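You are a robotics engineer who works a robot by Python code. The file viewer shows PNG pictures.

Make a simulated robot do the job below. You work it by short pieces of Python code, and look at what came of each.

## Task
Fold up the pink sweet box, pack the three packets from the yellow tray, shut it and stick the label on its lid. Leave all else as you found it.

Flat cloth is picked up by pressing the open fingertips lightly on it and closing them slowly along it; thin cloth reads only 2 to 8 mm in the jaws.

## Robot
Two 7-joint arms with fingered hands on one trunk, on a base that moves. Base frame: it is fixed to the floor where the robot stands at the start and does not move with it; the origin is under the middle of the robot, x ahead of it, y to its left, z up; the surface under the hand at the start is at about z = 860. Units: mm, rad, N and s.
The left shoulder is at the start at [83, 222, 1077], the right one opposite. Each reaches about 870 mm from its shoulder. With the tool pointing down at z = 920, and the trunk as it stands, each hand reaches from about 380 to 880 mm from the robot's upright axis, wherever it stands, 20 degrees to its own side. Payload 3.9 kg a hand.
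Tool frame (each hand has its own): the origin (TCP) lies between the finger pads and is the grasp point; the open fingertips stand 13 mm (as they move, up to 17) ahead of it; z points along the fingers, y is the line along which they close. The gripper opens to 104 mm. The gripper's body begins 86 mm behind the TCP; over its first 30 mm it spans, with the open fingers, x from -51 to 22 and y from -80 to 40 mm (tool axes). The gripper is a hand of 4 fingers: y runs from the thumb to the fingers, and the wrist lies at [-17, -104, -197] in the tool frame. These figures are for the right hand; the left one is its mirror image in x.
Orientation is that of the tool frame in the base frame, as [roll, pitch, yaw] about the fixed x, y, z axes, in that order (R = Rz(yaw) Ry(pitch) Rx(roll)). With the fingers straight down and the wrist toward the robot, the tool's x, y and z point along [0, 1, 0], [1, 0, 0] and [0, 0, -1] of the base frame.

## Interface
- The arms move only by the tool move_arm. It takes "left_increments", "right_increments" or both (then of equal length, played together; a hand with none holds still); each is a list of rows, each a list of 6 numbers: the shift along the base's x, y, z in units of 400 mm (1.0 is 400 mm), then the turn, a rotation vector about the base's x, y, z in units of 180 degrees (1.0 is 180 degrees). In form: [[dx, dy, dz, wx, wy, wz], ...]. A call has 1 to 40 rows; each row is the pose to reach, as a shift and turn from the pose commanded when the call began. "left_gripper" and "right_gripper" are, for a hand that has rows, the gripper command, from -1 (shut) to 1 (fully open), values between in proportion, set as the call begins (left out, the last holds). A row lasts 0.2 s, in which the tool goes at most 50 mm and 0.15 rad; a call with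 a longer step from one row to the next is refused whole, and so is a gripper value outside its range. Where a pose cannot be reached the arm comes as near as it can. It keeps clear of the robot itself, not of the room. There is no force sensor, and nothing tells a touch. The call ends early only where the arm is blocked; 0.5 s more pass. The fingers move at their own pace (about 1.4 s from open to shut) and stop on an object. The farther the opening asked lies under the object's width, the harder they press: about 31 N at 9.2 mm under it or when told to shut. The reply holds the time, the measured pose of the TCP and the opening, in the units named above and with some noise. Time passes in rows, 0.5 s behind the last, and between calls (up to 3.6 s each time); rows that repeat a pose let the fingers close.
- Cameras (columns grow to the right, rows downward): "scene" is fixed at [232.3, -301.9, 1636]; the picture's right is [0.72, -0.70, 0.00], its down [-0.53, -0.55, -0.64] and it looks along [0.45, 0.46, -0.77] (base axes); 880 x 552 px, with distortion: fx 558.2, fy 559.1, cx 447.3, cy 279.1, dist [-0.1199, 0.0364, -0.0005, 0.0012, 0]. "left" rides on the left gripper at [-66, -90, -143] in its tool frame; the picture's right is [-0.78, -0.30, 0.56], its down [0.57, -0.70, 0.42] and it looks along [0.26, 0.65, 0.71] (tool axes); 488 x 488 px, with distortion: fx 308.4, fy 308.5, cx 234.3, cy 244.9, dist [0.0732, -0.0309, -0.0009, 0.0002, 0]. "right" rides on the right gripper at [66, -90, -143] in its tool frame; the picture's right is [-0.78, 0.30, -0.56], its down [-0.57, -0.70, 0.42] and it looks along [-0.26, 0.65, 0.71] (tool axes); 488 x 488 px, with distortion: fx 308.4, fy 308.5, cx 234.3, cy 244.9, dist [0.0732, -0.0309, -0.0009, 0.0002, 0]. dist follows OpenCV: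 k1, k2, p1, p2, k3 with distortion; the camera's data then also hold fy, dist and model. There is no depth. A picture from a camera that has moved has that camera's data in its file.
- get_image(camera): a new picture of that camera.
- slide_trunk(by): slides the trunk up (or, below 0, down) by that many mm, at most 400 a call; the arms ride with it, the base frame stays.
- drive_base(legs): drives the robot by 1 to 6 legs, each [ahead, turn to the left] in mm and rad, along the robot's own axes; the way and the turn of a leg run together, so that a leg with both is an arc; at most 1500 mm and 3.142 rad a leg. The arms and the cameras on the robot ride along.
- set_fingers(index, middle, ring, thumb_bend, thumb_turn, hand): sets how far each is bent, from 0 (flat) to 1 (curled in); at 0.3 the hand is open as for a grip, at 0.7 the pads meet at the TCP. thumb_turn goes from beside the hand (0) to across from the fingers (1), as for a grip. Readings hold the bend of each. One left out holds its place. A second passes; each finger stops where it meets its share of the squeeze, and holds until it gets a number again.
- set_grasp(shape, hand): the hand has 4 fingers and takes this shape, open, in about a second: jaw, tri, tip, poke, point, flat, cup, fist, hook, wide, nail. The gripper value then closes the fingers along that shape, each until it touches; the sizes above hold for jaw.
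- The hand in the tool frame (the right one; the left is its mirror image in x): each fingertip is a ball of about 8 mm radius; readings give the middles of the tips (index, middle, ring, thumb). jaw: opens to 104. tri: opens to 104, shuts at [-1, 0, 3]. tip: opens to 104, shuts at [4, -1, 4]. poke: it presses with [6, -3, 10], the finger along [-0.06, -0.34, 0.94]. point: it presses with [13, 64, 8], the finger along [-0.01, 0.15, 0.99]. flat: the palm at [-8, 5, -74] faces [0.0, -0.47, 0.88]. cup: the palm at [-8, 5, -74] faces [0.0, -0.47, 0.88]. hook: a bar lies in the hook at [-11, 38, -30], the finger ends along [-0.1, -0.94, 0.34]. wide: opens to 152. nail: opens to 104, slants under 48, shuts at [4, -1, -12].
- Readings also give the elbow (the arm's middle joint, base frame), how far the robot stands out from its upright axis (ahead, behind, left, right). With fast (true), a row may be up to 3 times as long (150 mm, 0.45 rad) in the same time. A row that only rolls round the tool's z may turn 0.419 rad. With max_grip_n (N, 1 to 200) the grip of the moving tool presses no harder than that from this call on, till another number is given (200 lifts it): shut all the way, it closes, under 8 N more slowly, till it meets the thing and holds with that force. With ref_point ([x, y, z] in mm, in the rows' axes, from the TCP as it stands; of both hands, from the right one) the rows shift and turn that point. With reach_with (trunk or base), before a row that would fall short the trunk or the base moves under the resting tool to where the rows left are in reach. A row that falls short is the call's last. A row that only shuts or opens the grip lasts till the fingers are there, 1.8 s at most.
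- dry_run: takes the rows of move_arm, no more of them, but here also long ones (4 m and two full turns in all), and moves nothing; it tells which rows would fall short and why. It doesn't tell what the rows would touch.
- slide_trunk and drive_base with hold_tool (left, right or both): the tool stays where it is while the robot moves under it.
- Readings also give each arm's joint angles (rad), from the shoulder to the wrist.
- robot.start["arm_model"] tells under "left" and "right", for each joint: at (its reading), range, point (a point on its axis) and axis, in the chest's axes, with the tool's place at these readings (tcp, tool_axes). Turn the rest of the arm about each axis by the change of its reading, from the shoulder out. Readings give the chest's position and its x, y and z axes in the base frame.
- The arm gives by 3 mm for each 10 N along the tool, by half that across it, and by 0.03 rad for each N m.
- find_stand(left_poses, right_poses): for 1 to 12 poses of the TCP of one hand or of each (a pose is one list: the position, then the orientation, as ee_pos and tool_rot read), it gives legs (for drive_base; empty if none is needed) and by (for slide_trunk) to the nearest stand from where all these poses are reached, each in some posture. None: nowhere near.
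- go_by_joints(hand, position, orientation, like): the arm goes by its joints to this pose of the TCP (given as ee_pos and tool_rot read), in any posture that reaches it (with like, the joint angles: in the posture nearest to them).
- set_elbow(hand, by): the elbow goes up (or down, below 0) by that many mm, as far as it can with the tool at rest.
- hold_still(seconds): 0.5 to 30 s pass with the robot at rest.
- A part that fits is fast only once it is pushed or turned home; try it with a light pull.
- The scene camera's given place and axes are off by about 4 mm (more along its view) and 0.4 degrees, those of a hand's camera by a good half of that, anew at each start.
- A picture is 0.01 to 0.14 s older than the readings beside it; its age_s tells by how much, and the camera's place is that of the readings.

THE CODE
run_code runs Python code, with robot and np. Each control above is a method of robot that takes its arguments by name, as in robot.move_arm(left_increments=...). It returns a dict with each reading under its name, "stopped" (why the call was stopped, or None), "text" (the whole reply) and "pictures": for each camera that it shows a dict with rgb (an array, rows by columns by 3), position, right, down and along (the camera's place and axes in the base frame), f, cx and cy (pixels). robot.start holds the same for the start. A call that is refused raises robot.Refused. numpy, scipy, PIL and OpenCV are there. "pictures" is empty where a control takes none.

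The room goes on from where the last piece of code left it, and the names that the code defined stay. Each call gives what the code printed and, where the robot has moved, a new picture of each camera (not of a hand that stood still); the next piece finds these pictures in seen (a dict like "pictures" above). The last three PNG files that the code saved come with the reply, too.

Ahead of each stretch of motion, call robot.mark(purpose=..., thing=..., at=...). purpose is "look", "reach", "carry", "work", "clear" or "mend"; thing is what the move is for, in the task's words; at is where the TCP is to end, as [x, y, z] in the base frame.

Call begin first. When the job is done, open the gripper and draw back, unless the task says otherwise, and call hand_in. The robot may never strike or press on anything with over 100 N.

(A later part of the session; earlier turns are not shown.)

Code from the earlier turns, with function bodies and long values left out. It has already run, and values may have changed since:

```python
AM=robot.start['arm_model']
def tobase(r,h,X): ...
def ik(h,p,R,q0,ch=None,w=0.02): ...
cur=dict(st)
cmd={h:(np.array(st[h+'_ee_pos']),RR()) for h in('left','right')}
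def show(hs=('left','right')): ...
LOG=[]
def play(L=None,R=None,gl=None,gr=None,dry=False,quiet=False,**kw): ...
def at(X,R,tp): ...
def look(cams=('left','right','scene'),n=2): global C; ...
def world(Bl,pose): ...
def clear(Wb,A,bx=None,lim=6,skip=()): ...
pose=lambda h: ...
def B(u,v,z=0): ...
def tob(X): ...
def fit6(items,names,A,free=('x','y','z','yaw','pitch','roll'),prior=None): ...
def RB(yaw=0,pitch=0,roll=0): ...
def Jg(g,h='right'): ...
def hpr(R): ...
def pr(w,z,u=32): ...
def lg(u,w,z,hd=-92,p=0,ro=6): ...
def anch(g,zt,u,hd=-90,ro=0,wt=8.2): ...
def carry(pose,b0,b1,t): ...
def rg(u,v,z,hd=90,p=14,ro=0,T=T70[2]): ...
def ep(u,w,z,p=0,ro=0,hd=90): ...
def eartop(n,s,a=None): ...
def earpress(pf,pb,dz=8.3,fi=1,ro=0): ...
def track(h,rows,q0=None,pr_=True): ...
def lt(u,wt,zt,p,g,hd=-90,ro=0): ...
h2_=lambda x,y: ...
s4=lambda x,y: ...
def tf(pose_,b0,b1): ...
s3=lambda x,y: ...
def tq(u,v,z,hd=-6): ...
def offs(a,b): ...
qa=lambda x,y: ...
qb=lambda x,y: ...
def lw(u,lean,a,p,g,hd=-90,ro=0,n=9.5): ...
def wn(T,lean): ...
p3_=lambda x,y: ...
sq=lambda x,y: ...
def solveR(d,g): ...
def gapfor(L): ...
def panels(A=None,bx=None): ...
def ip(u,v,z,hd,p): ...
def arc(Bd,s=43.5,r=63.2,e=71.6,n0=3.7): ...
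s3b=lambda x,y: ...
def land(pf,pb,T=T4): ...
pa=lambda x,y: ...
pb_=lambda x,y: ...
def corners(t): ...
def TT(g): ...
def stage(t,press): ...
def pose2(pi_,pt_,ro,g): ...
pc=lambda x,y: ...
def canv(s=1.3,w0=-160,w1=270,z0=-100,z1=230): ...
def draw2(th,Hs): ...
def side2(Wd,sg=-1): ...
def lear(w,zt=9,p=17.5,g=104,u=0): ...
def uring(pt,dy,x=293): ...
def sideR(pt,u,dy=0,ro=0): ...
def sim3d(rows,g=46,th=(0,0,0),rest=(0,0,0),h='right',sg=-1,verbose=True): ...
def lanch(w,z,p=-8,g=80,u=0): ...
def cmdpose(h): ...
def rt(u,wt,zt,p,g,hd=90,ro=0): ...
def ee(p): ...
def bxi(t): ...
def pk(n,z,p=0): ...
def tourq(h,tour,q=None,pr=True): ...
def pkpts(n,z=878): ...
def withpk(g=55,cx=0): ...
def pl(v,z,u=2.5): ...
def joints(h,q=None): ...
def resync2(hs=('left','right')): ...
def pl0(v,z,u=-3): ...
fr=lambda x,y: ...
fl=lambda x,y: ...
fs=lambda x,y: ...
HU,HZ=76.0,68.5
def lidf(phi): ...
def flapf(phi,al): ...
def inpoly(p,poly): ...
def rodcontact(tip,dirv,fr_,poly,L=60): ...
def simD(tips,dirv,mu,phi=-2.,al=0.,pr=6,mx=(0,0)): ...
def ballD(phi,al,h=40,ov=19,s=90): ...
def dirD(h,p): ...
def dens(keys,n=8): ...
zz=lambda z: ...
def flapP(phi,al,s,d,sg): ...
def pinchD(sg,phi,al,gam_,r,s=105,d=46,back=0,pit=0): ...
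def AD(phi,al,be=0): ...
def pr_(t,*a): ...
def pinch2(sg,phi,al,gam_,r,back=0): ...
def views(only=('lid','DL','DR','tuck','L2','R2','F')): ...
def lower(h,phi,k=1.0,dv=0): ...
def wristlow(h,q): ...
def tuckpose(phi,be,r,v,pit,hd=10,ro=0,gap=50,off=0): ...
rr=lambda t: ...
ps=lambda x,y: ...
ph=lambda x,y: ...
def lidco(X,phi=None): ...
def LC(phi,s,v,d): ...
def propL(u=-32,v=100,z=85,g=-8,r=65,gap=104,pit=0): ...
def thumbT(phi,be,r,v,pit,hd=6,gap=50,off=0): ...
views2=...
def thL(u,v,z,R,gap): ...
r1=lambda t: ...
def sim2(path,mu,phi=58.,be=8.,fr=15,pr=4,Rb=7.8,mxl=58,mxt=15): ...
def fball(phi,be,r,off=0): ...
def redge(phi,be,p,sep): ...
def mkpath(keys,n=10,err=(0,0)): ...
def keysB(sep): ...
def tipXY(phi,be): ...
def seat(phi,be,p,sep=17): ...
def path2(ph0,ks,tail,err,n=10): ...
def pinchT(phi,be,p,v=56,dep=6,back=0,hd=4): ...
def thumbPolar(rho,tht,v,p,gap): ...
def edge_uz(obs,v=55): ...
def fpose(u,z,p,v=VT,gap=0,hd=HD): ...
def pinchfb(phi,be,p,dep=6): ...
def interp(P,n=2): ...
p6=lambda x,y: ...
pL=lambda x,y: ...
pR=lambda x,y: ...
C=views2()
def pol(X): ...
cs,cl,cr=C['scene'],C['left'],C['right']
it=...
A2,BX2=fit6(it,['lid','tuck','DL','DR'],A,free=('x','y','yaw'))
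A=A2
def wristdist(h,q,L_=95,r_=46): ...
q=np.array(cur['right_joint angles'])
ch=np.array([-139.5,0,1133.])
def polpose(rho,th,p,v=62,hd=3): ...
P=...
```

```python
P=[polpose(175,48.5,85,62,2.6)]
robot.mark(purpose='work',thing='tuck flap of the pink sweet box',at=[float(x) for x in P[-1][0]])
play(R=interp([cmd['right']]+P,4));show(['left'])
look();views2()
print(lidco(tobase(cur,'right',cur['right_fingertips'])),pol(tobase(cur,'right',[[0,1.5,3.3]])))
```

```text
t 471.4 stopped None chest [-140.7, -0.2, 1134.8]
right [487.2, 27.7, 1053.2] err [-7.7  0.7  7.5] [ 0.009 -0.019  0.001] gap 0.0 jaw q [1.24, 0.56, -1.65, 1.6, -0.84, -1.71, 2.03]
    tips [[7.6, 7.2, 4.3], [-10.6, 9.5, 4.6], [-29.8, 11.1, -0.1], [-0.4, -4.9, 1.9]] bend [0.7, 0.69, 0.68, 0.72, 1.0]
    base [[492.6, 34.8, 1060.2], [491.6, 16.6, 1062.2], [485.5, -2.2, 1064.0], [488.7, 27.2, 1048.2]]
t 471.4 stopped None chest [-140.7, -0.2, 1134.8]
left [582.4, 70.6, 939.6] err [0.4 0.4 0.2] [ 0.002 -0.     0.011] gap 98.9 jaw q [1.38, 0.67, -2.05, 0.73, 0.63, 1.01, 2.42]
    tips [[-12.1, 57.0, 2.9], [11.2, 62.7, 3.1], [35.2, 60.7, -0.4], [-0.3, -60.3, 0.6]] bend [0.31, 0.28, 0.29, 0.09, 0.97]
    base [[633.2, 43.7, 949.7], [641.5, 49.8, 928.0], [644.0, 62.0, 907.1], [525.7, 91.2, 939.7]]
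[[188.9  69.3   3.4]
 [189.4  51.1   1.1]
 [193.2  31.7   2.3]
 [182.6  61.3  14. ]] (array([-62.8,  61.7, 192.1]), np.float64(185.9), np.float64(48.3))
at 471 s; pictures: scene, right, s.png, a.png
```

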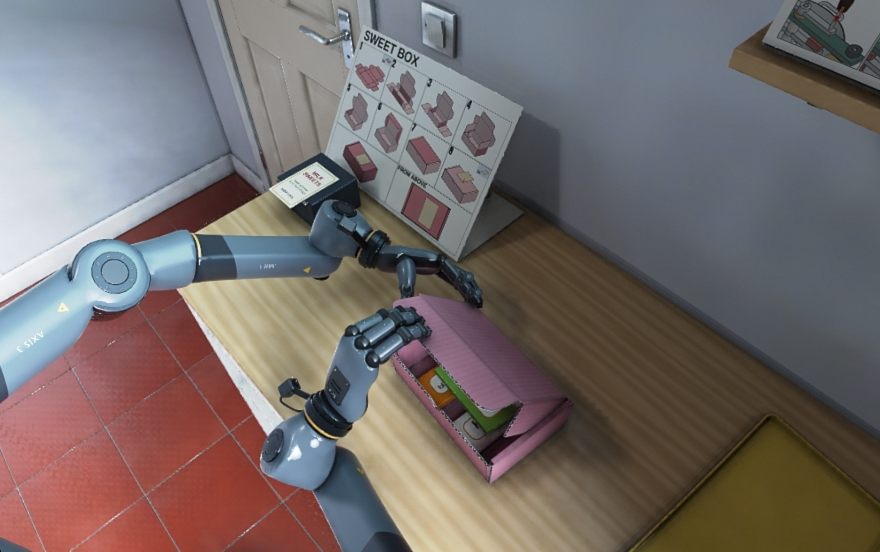

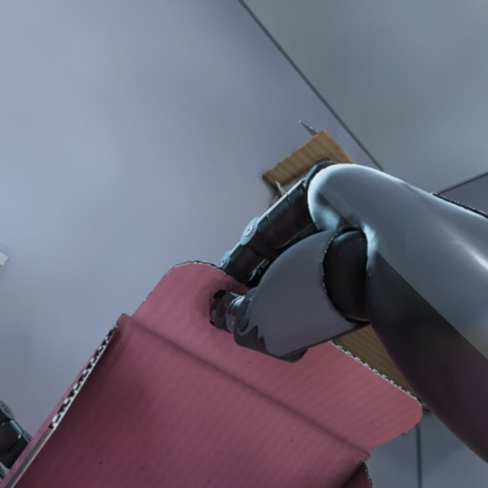

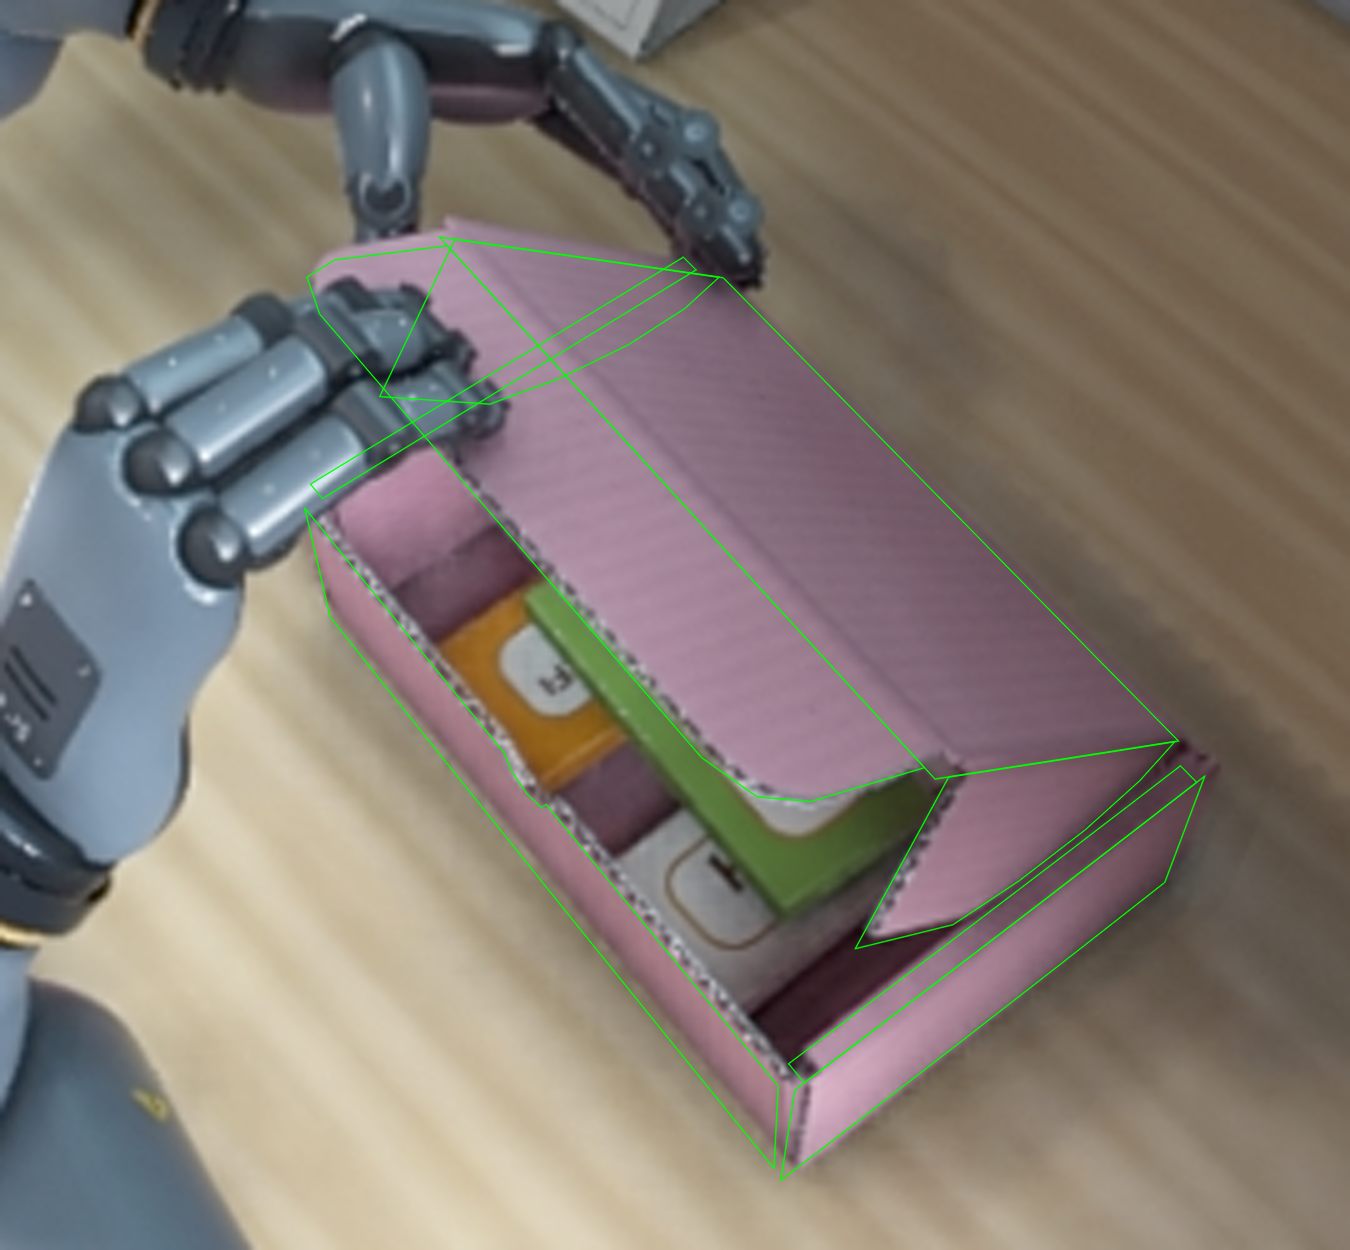

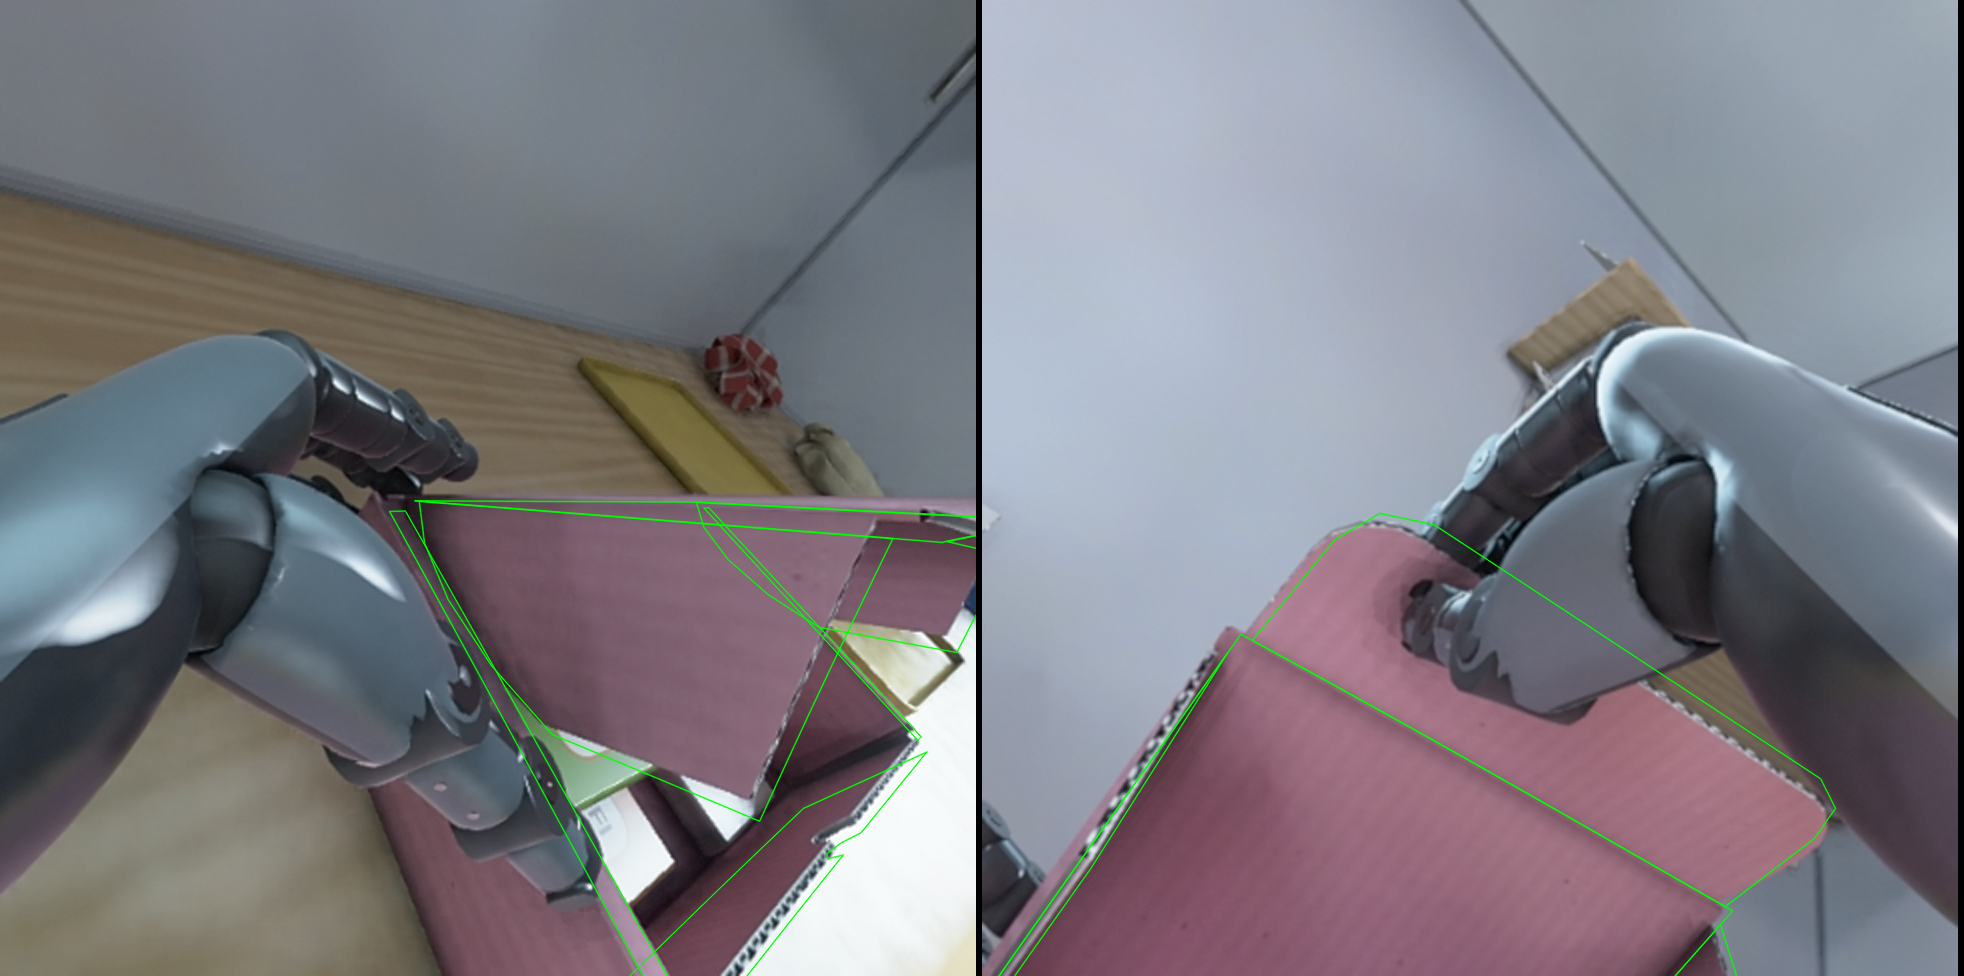

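```python
cs,cl,cr=C['scene'],C['left'],C['right']
it=[(cs,'F',8,ps(797,1078)),(cs,'R1',0,ps(795,1165)),(cs,'R1',2,ps(1220,765)),(cs,'lid',2,ps(450,222)),(cs,'lid',3,ps(955,772)),(cs,'DR',5,ps(872,935)),(cs,'tuck',2,ps(347,245)),(cs,'tuck',5,ps(745,790)),
(cr,'lid',2,ph(1229-982,630)),(cr,'tuck',1,ph(1249-982,629)),(cr,'tuck',0,ph(1718-982,900)),(cl,'DL',5,ph(750,798)),(cl,'F',5,ph(812,838)),(cl,'DL',6,ph(873,522))]
A2,BX2=fit6(it,['lid','tuck','DL','DR'],A,free=('x','y','yaw'))
A=A2;BX=BX2;views2()
X=lidco(tobase(cur,'right',[[0,2,3.3]]))[0];print(X,np.degrees(np.arctan2(X[2]+1.5,X[0]-146)),pol(tobase(cur,'right',[[0,1.5,3.3]])))
print(tob(tobase(cur,'left',cur['left_fingertips'])))
```

```text
{'lid': 47.9, 'tuck': 11.3, 'DL': 88.8, 'DR': 86.1} {'x': 549.8, 'y': -41.7, 'z': 862.4, 'yaw': -6.9, 'pitch': 0.0, 'roll': 0.0} res [ 1.2  0.5  1.2  1.1  2.   0.1  1.1 10.6  4.3  6.1  3.9  0.1  1.9  1.3]
[189.   61.5  11.4] 16.69924423399362 (array([-67. ,  61.5, 192.1]), np.float64(189.0), np.float64(49.2))
[[ 72.6  94.7  87.3]
 [ 80.2 101.7  65.6]
 [ 81.2 114.1  44.7]
 [-39.7 129.1  77.3]]
at 471 s; pictures: s.png, a.png
```

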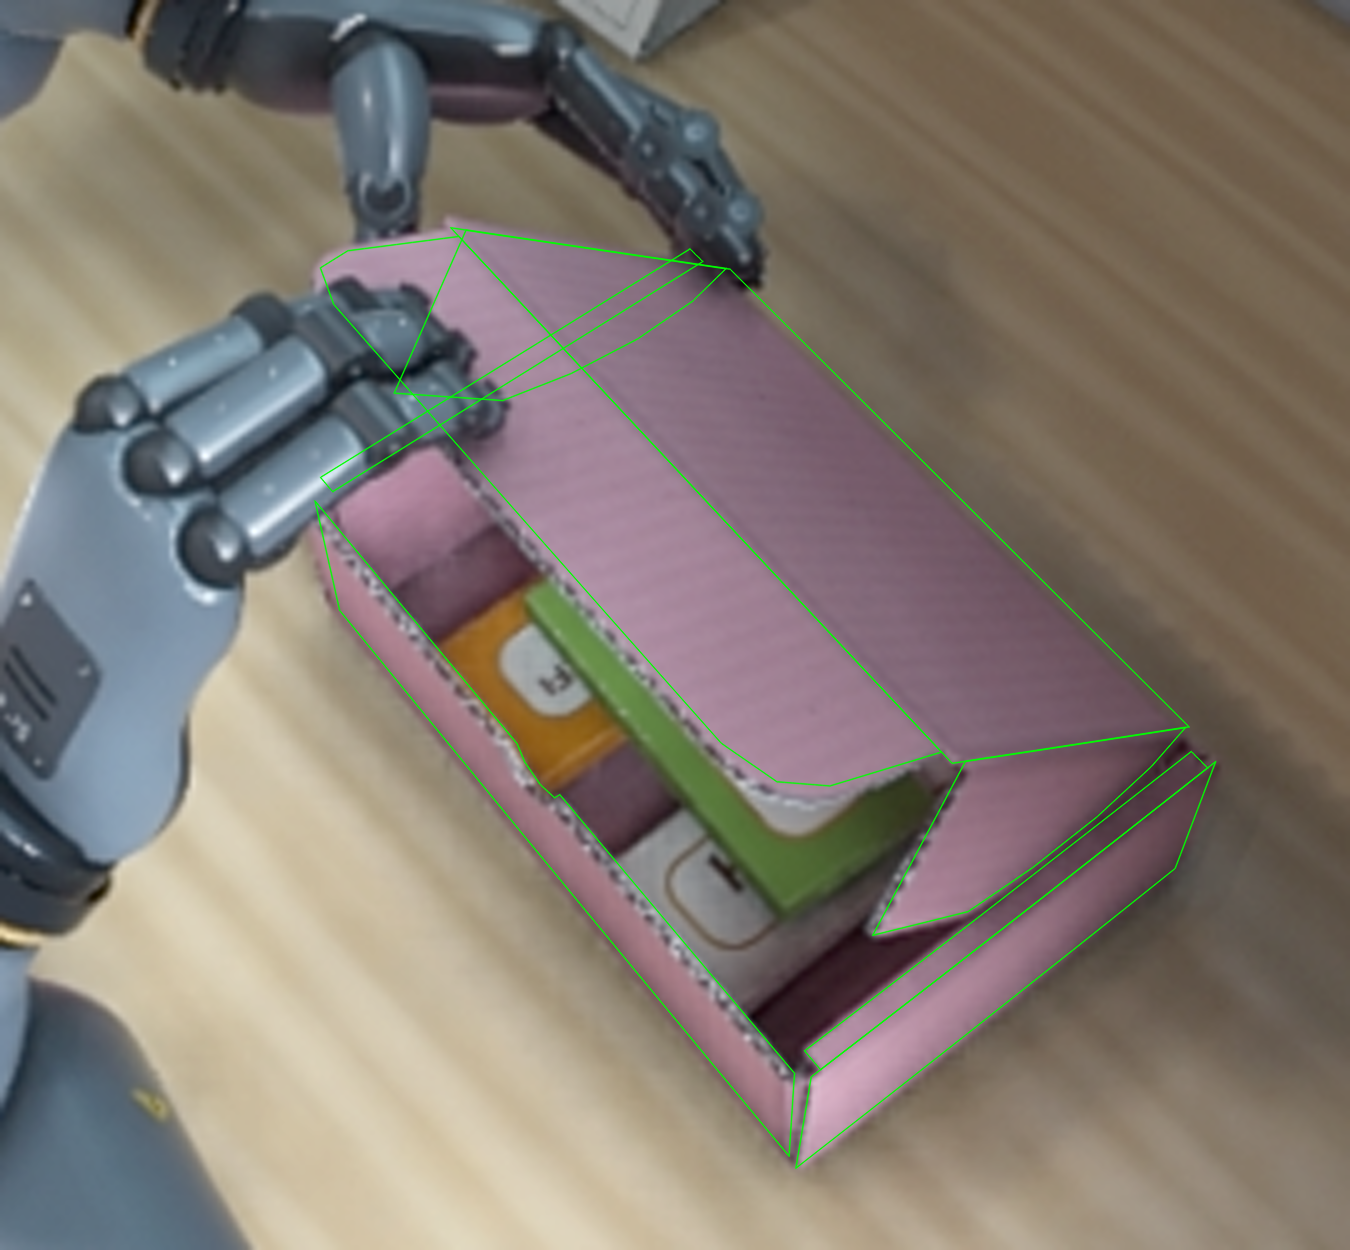

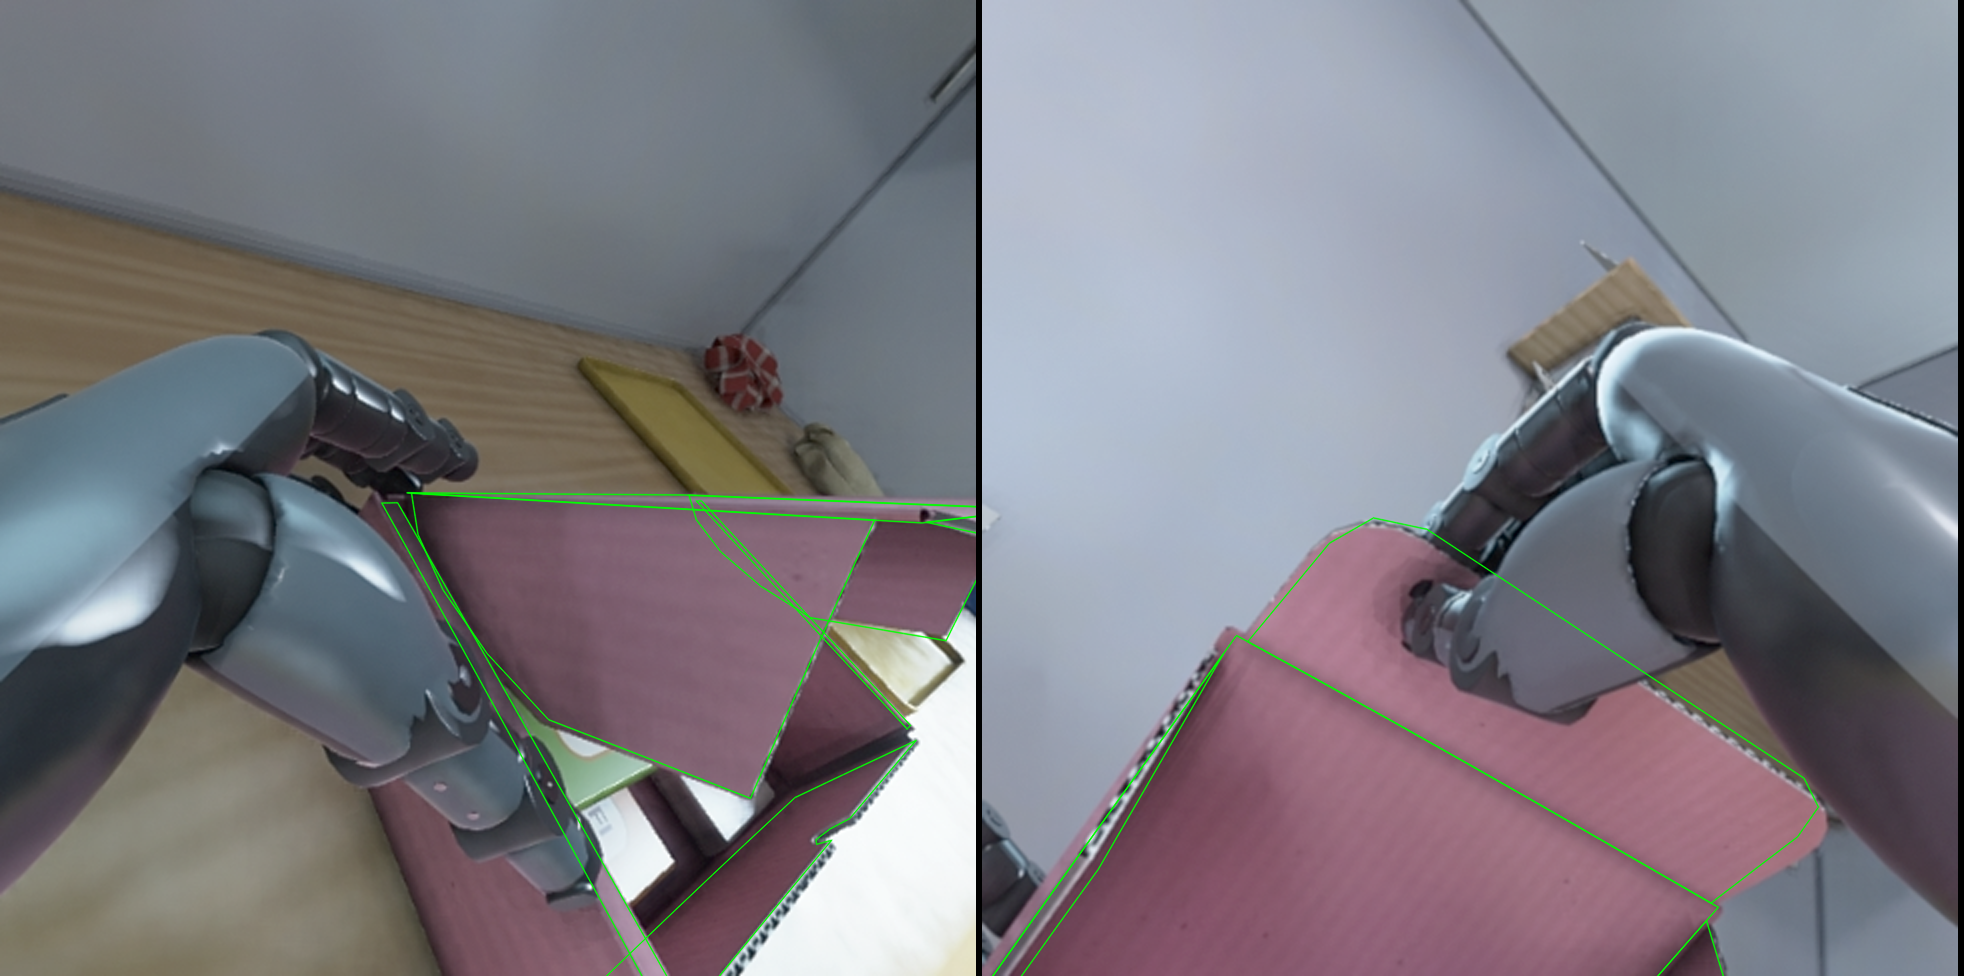

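```python
print(pol(cmd['right'][0]+cmd['right'][1]@np.array([0,1.5,3.3])),hpr(cmd['right'][1]))
P=[polpose(175,44.3,90,61.5,2.2)]
robot.mark(purpose='work',thing='tuck flap of the pink sweet box',at=[float(x) for x in P[-1][0]])
play(R=interp([cmd['right']]+P,5));show(['left'])
look();views2()
ch=np.array(cur['chest position']);print(wristlow('right',np.array(cur['right_joint angles'])))
print(lidco(tobase(cur,'right',cur['right_fingertips'])),pol(tobase(cur,'right',[[0,1.5,3.3]])))
```

```text
(array([-59.3,  61.7, 184.5]), np.float64(178.2), np.float64(49.4)) (np.float64(2.1359562982159335), np.float64(85.0), np.float64(0.0))
t 473.0 stopped None chest [-139.5, -0.1, 1135.6]
right [503.8, 26.3, 1060.5] err [-4.1  1.1  5.9] [ 0.007 -0.016 -0.001] gap 0.0 jaw q [1.25, 0.54, -1.66, 1.49, -0.89, -1.7, 2.08]
    tips [[7.5, 8.8, 3.5], [-11.0, 9.6, 3.8], [-29.1, 12.2, 0.3], [-1.0, -3.1, 1.1]] bend [0.68, 0.68, 0.67, 0.72, 1.0]
    base [[507.8, 33.4, 1069.4], [506.5, 15.0, 1070.1], [501.5, -2.8, 1072.5], [504.9, 25.2, 1057.4]]
t 473.0 stopped None chest [-139.5, -0.1, 1135.6]
left [585.6, 72.2, 939.3] err [ 3.6  2.  -0.1] [-0.    -0.003  0.017] gap 98.9 jaw q [1.38, 0.67, -2.05, 0.73, 0.63, 1.01, 2.42]
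    tips [[-12.1, 57.0, 2.9], [10.9, 61.2, 4.9], [34.4, 58.7, 0.9], [-0.3, -60.3, 0.6]] bend [0.31, 0.29, 0.31, 0.1, 0.97]
    base [[636.5, 45.6, 949.6], [642.9, 50.5, 927.6], [644.9, 63.1, 907.3], [528.8, 92.5, 939.2]]
(np.float64(5.4), array([309.,  26., 953.]))
[[187.4  69.6 -10.3]
 [187.2  51.1 -11.5]
 [191.   32.8 -11.1]
 [180.4  61.1  -0.4]] (array([-50.5,  62.1, 199.7]), np.float64(182.3), np.float64(44.0))
at 473 s; pictures: scene, right, s.png, a.png
```

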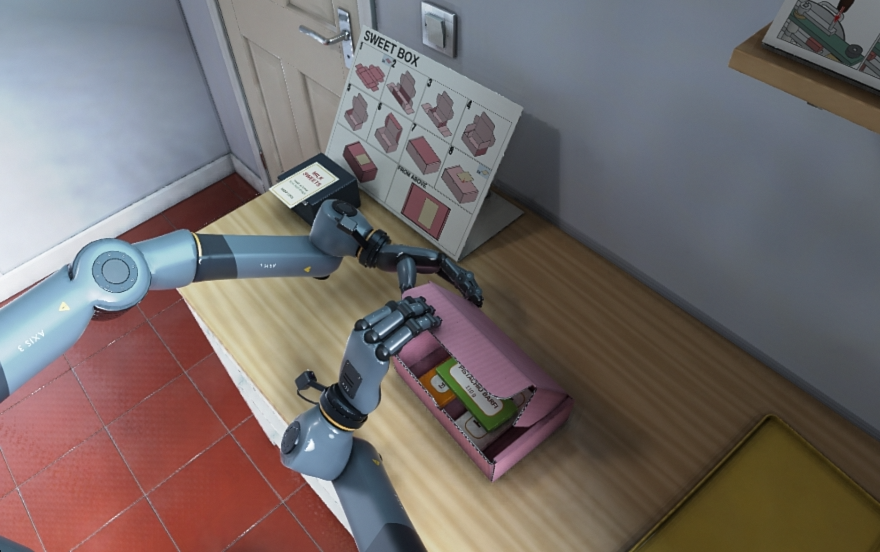

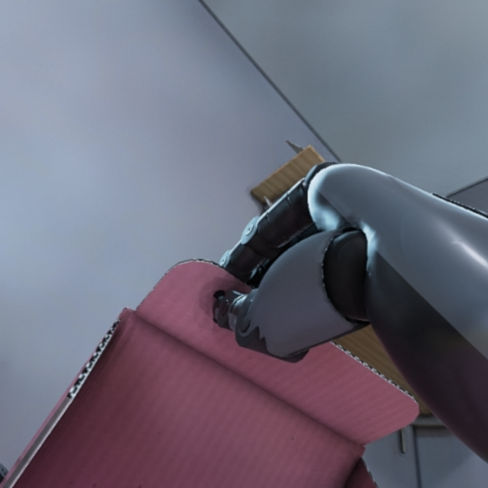

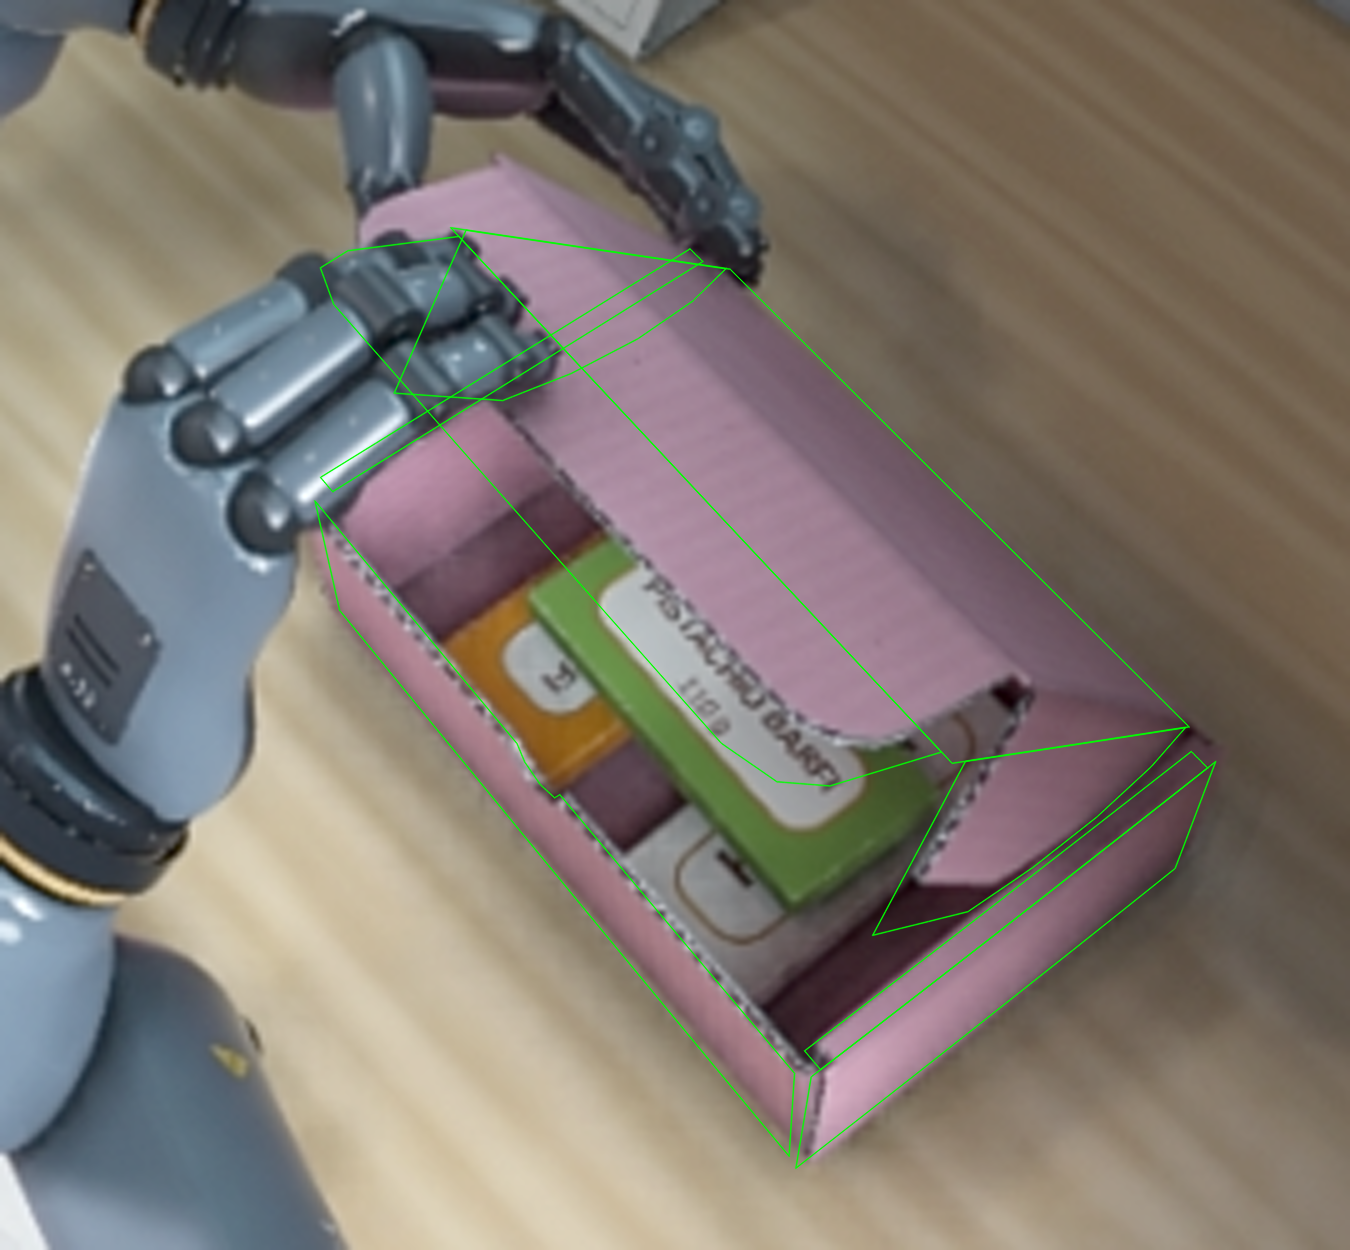

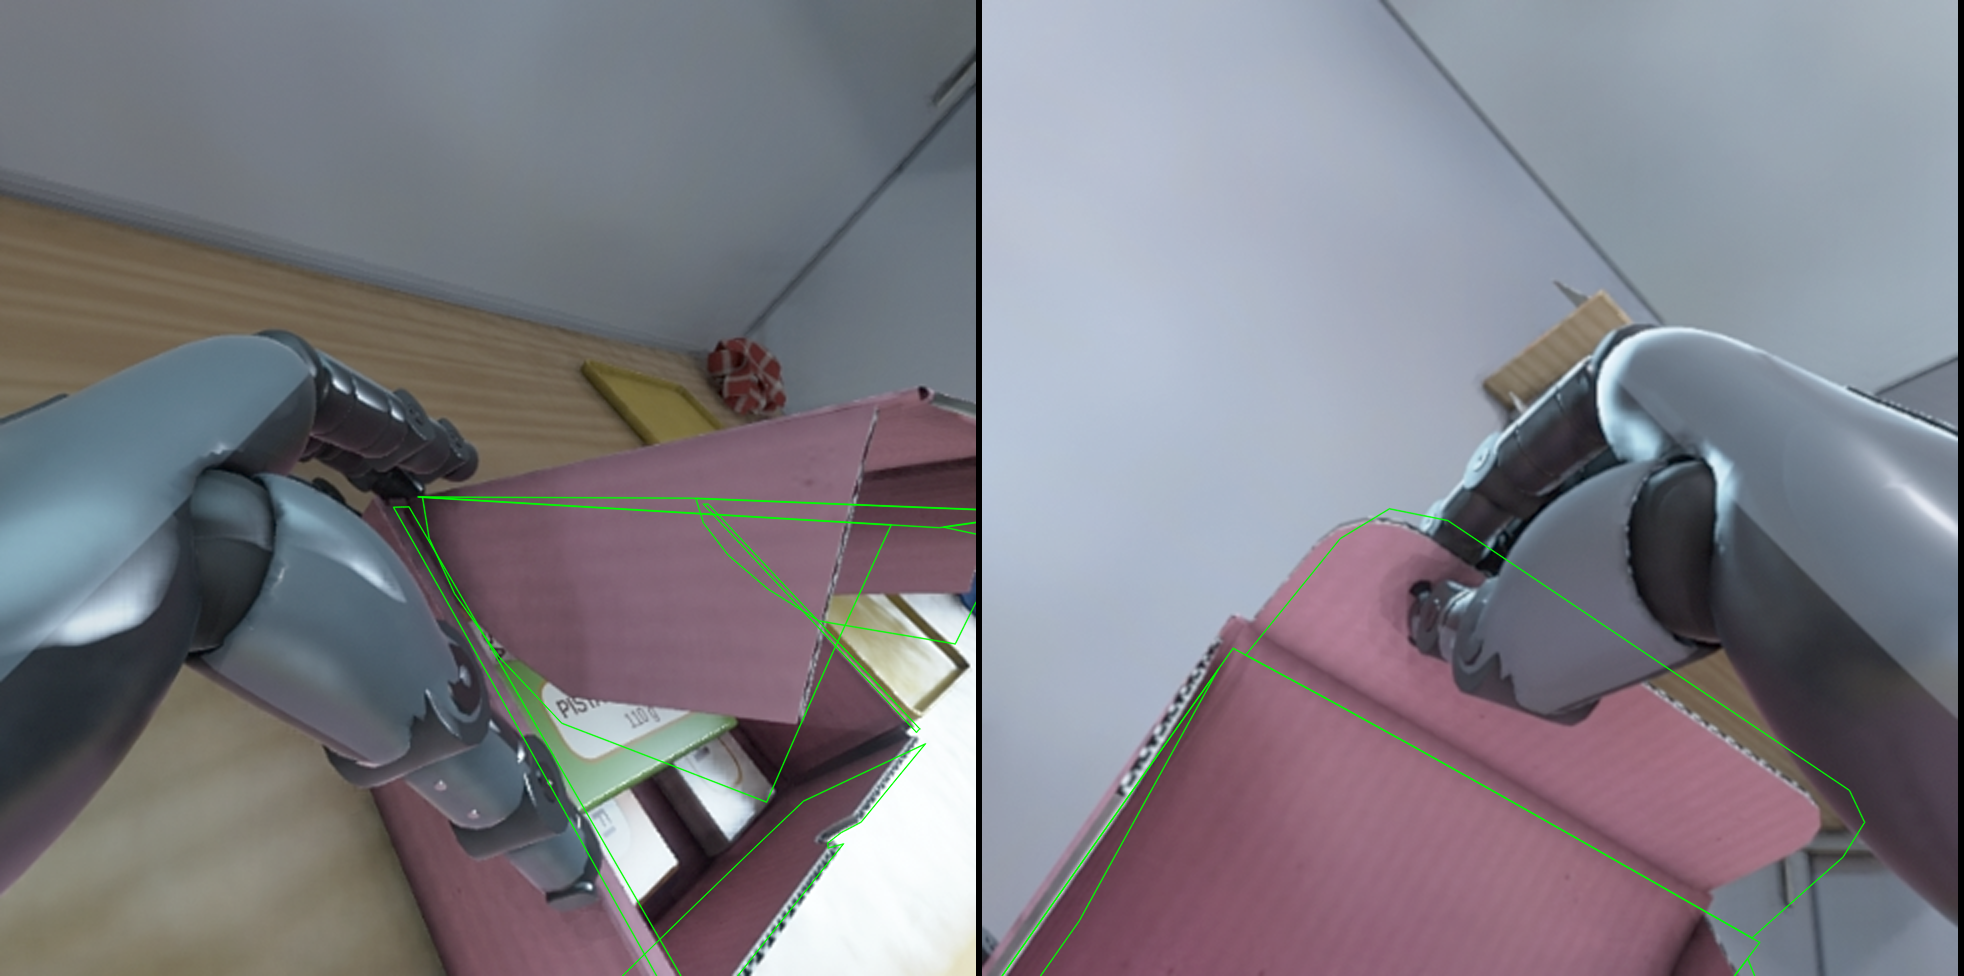

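```python
cs,cl,cr=C['scene'],C['left'],C['right']
it=[(cs,'F',8,ps(808,1068)),(cs,'R1',0,ps(807,1155)),(cs,'R1',2,ps(1222,752)),(cs,'lid',2,ps(497,162)),(cs,'lid',3,ps(1024,688)),(cs,'DR',5,ps(920,882)),(cs,'tuck',2,ps(392,203)),(cs,'tuck',6,ps(858,742)),
(cr,'lid',2,ph(1234-982,620)),(cr,'tuck',1,ph(1253-982,622)),(cr,'tuck',0,ph(1708-982,888)),(cl,'DL',5,ph(800,722)),(cl,'F',5,ph(816,838)),(cl,'DL',6,ph(878,408))]
A2,BX2=fit6(it,['lid','tuck','DL','DR'],A,free=('x','y','yaw'))
A=A2;BX=BX2;views2()
def pstate():
    T=np.array(cur['right_fingertips']);m=(T[:2].mean(0)+T[3])/2;m[0]=0
    X=lidco(tobase(cur,'right',[m]))[0];be=np.degrees(np.arctan2(X[2]+1.5,X[0]-146));phi=A['lid']+A['B']-90
    print('phi %.1f be(pinch) %.1f r %.1f pitch %.1f'%(phi,be,np.hypot(X[2]+1.5,X[0]-146),hpr(pose('right')[1])[1]),pol(tobase(cur,'right',[m])),'cmd',pol(cmd['right'][0]+cmd['right'][1]@m),np.round(hpr(cmd['right'][1]),1))
    print(tob(tobase(cur,'left',cur['left_fingertips'])).tolist())
pstate()
```

```text
{'lid': 39.2, 'tuck': 29.9, 'DL': 86.3, 'DR': 83.9} {'x': 552.1, 'y': -41.4, 'z': 862.4, 'yaw': -6.2, 'pitch': 0.0, 'roll': 0.0} res [0.7 1.1 0.5 0.6 1.  0.4 0.6 5.8 2.7 2.9 3.2 0.4 3.2 0.9]
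phi 36.9 be(pinch) 33.7 r 45.2 pitch 90.9 (array([-53. ,  62.1, 201.2]), np.float64(185.1), np.float64(44.2)) cmd (array([-48.7,  61.5, 195.3]), np.float64(177.8), np.float64(44.5)) [ 1.5 90.   0. ]
[[74.5, 95.5, 87.2], [80.3, 101.1, 65.2], [81.0, 113.8, 44.9], [-37.6, 130.6, 76.8]]
at 473 s; pictures: s.png, a.png
```

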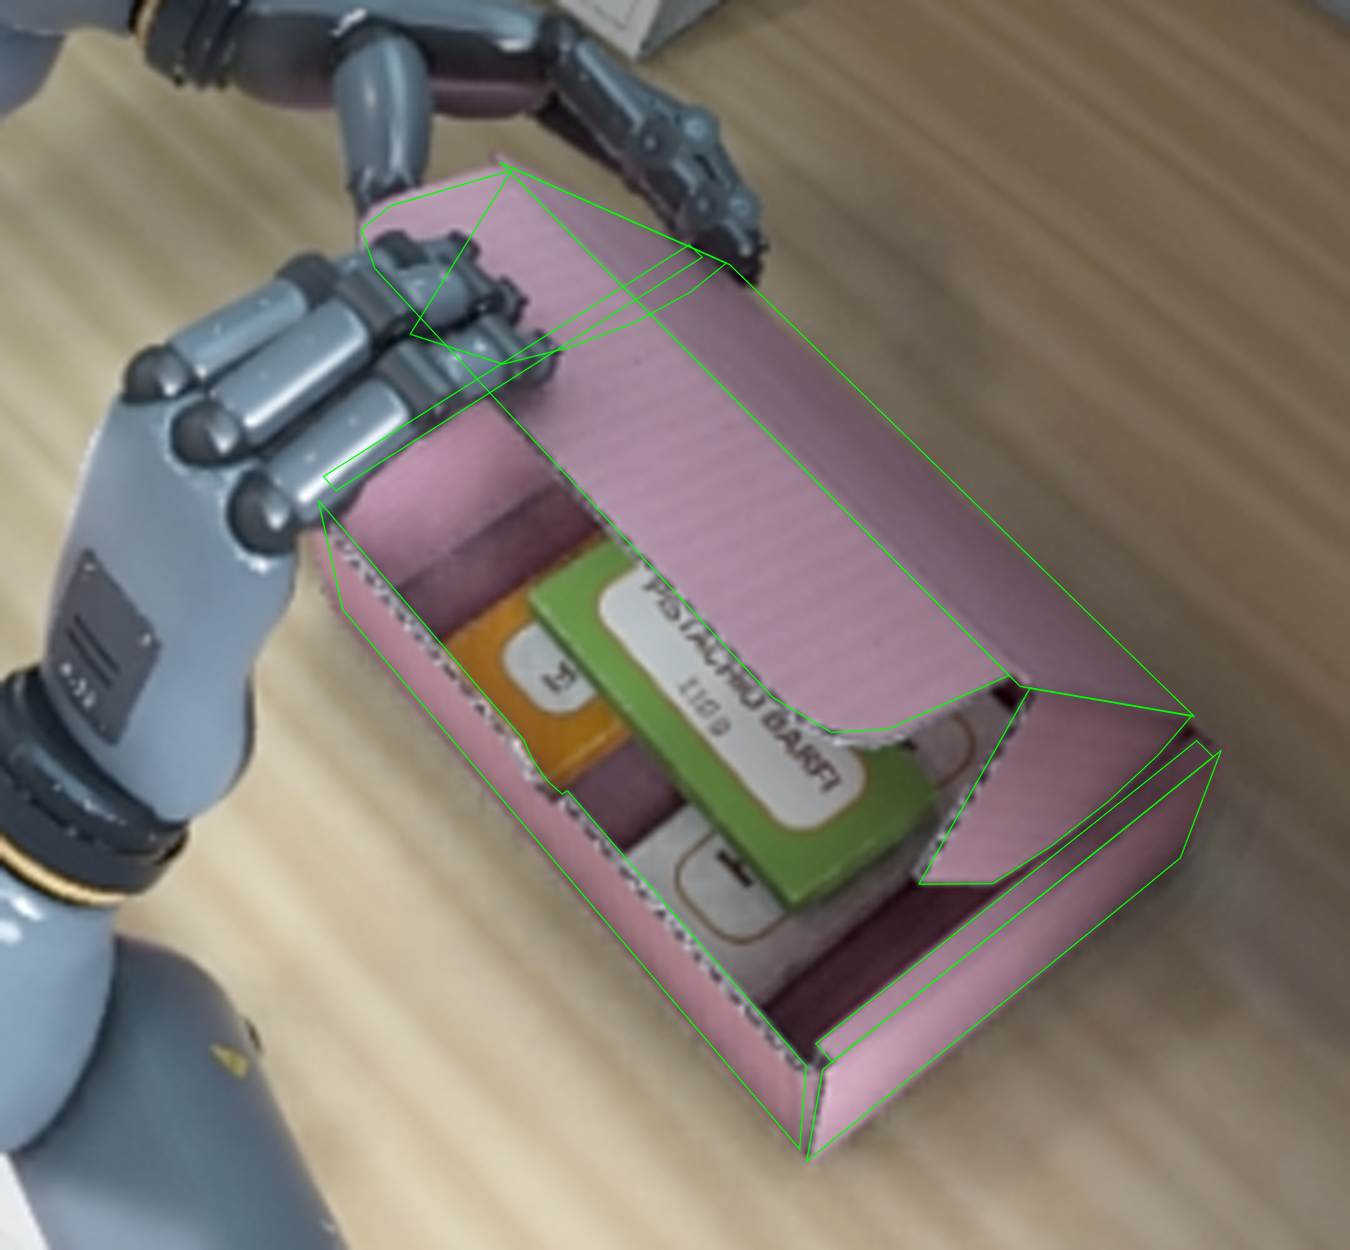

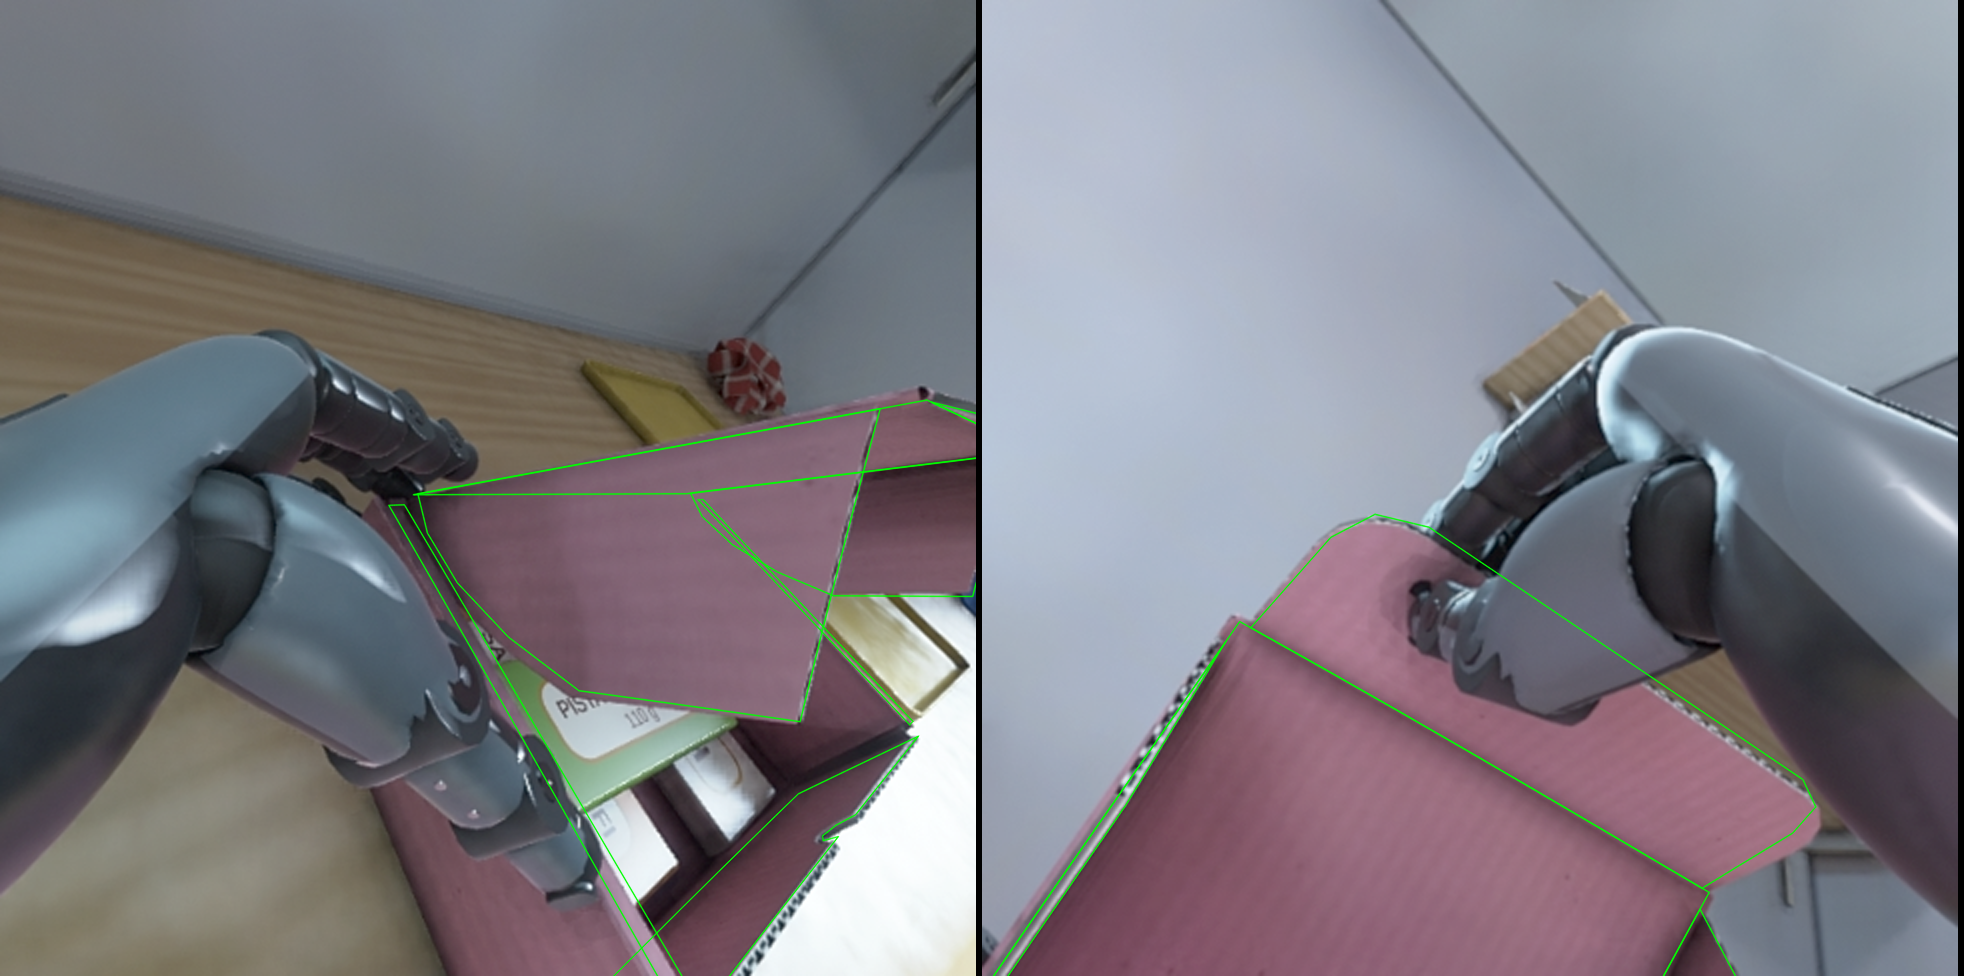

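```python
P=[polpose(168,46.6,87,61.5,1.5)]
robot.mark(purpose='work',thing='tuck flap of the pink sweet box',at=[float(x) for x in P[-1][0]])
play(R=interp([cmd['right']]+P,4));show(['left'])
look();A['tuck']=43;views2()
ch=np.array(cur['chest position']);print(wristlow('right',np.array(cur['right_joint angles'])));pstate()
```

```text
t 474.2 stopped None chest [-139.4, -0.5, 1135.6]
right [506.1, 25.3, 1051.1] err [-3.5  0.3  6.1] [ 0.008 -0.024  0.005] gap 0.0 jaw q [1.23, 0.54, -1.66, 1.51, -0.87, -1.68, 2.08]
    tips [[6.9, 8.2, 4.3], [-11.0, 9.6, 3.8], [-29.5, 9.4, 0.7], [-1.2, -3.6, 0.5]] bend [0.69, 0.69, 0.69, 0.72, 1.0]
    base [[511.1, 31.8, 1059.2], [509.3, 13.9, 1060.5], [504.8, -4.3, 1060.2], [506.4, 24.1, 1047.5]]
t 474.2 stopped None chest [-139.4, -0.5, 1135.6]
left [585.7, 71.8, 939.3] err [ 3.7  1.6 -0.1] [ 0.002 -0.002  0.017] gap 98.8 jaw q [1.38, 0.67, -2.05, 0.74, 0.63, 1.01, 2.42]
    tips [[-12.1, 57.0, 2.9], [11.2, 58.9, 4.4], [35.3, 58.5, -0.1], [-0.3, -60.3, 0.6]] bend [0.31, 0.31, 0.31, 0.11, 0.97]
    base [[636.6, 45.2, 949.5], [641.0, 51.5, 927.3], [645.3, 64.1, 906.7], [528.9, 92.1, 939.3]]
(np.float64(2.3), array([305.,  24., 952.]))
phi 36.9 be(pinch) 45.9 r 40.5 pitch 88.3 (array([-50.6,  61.4, 191.3]), np.float64(176.4), np.float64(45.9)) cmd (array([-47. ,  61.5, 185.1]), np.float64(169.5), np.float64(46.5)) [ 1.5 87.   0. ]
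[[74.7, 95.2, 87.1], [78.4, 101.9, 64.9], [81.3, 114.8, 44.3], [-37.4, 130.2, 76.9]]
at 474 s; pictures: scene, right, s.png, a.png
```

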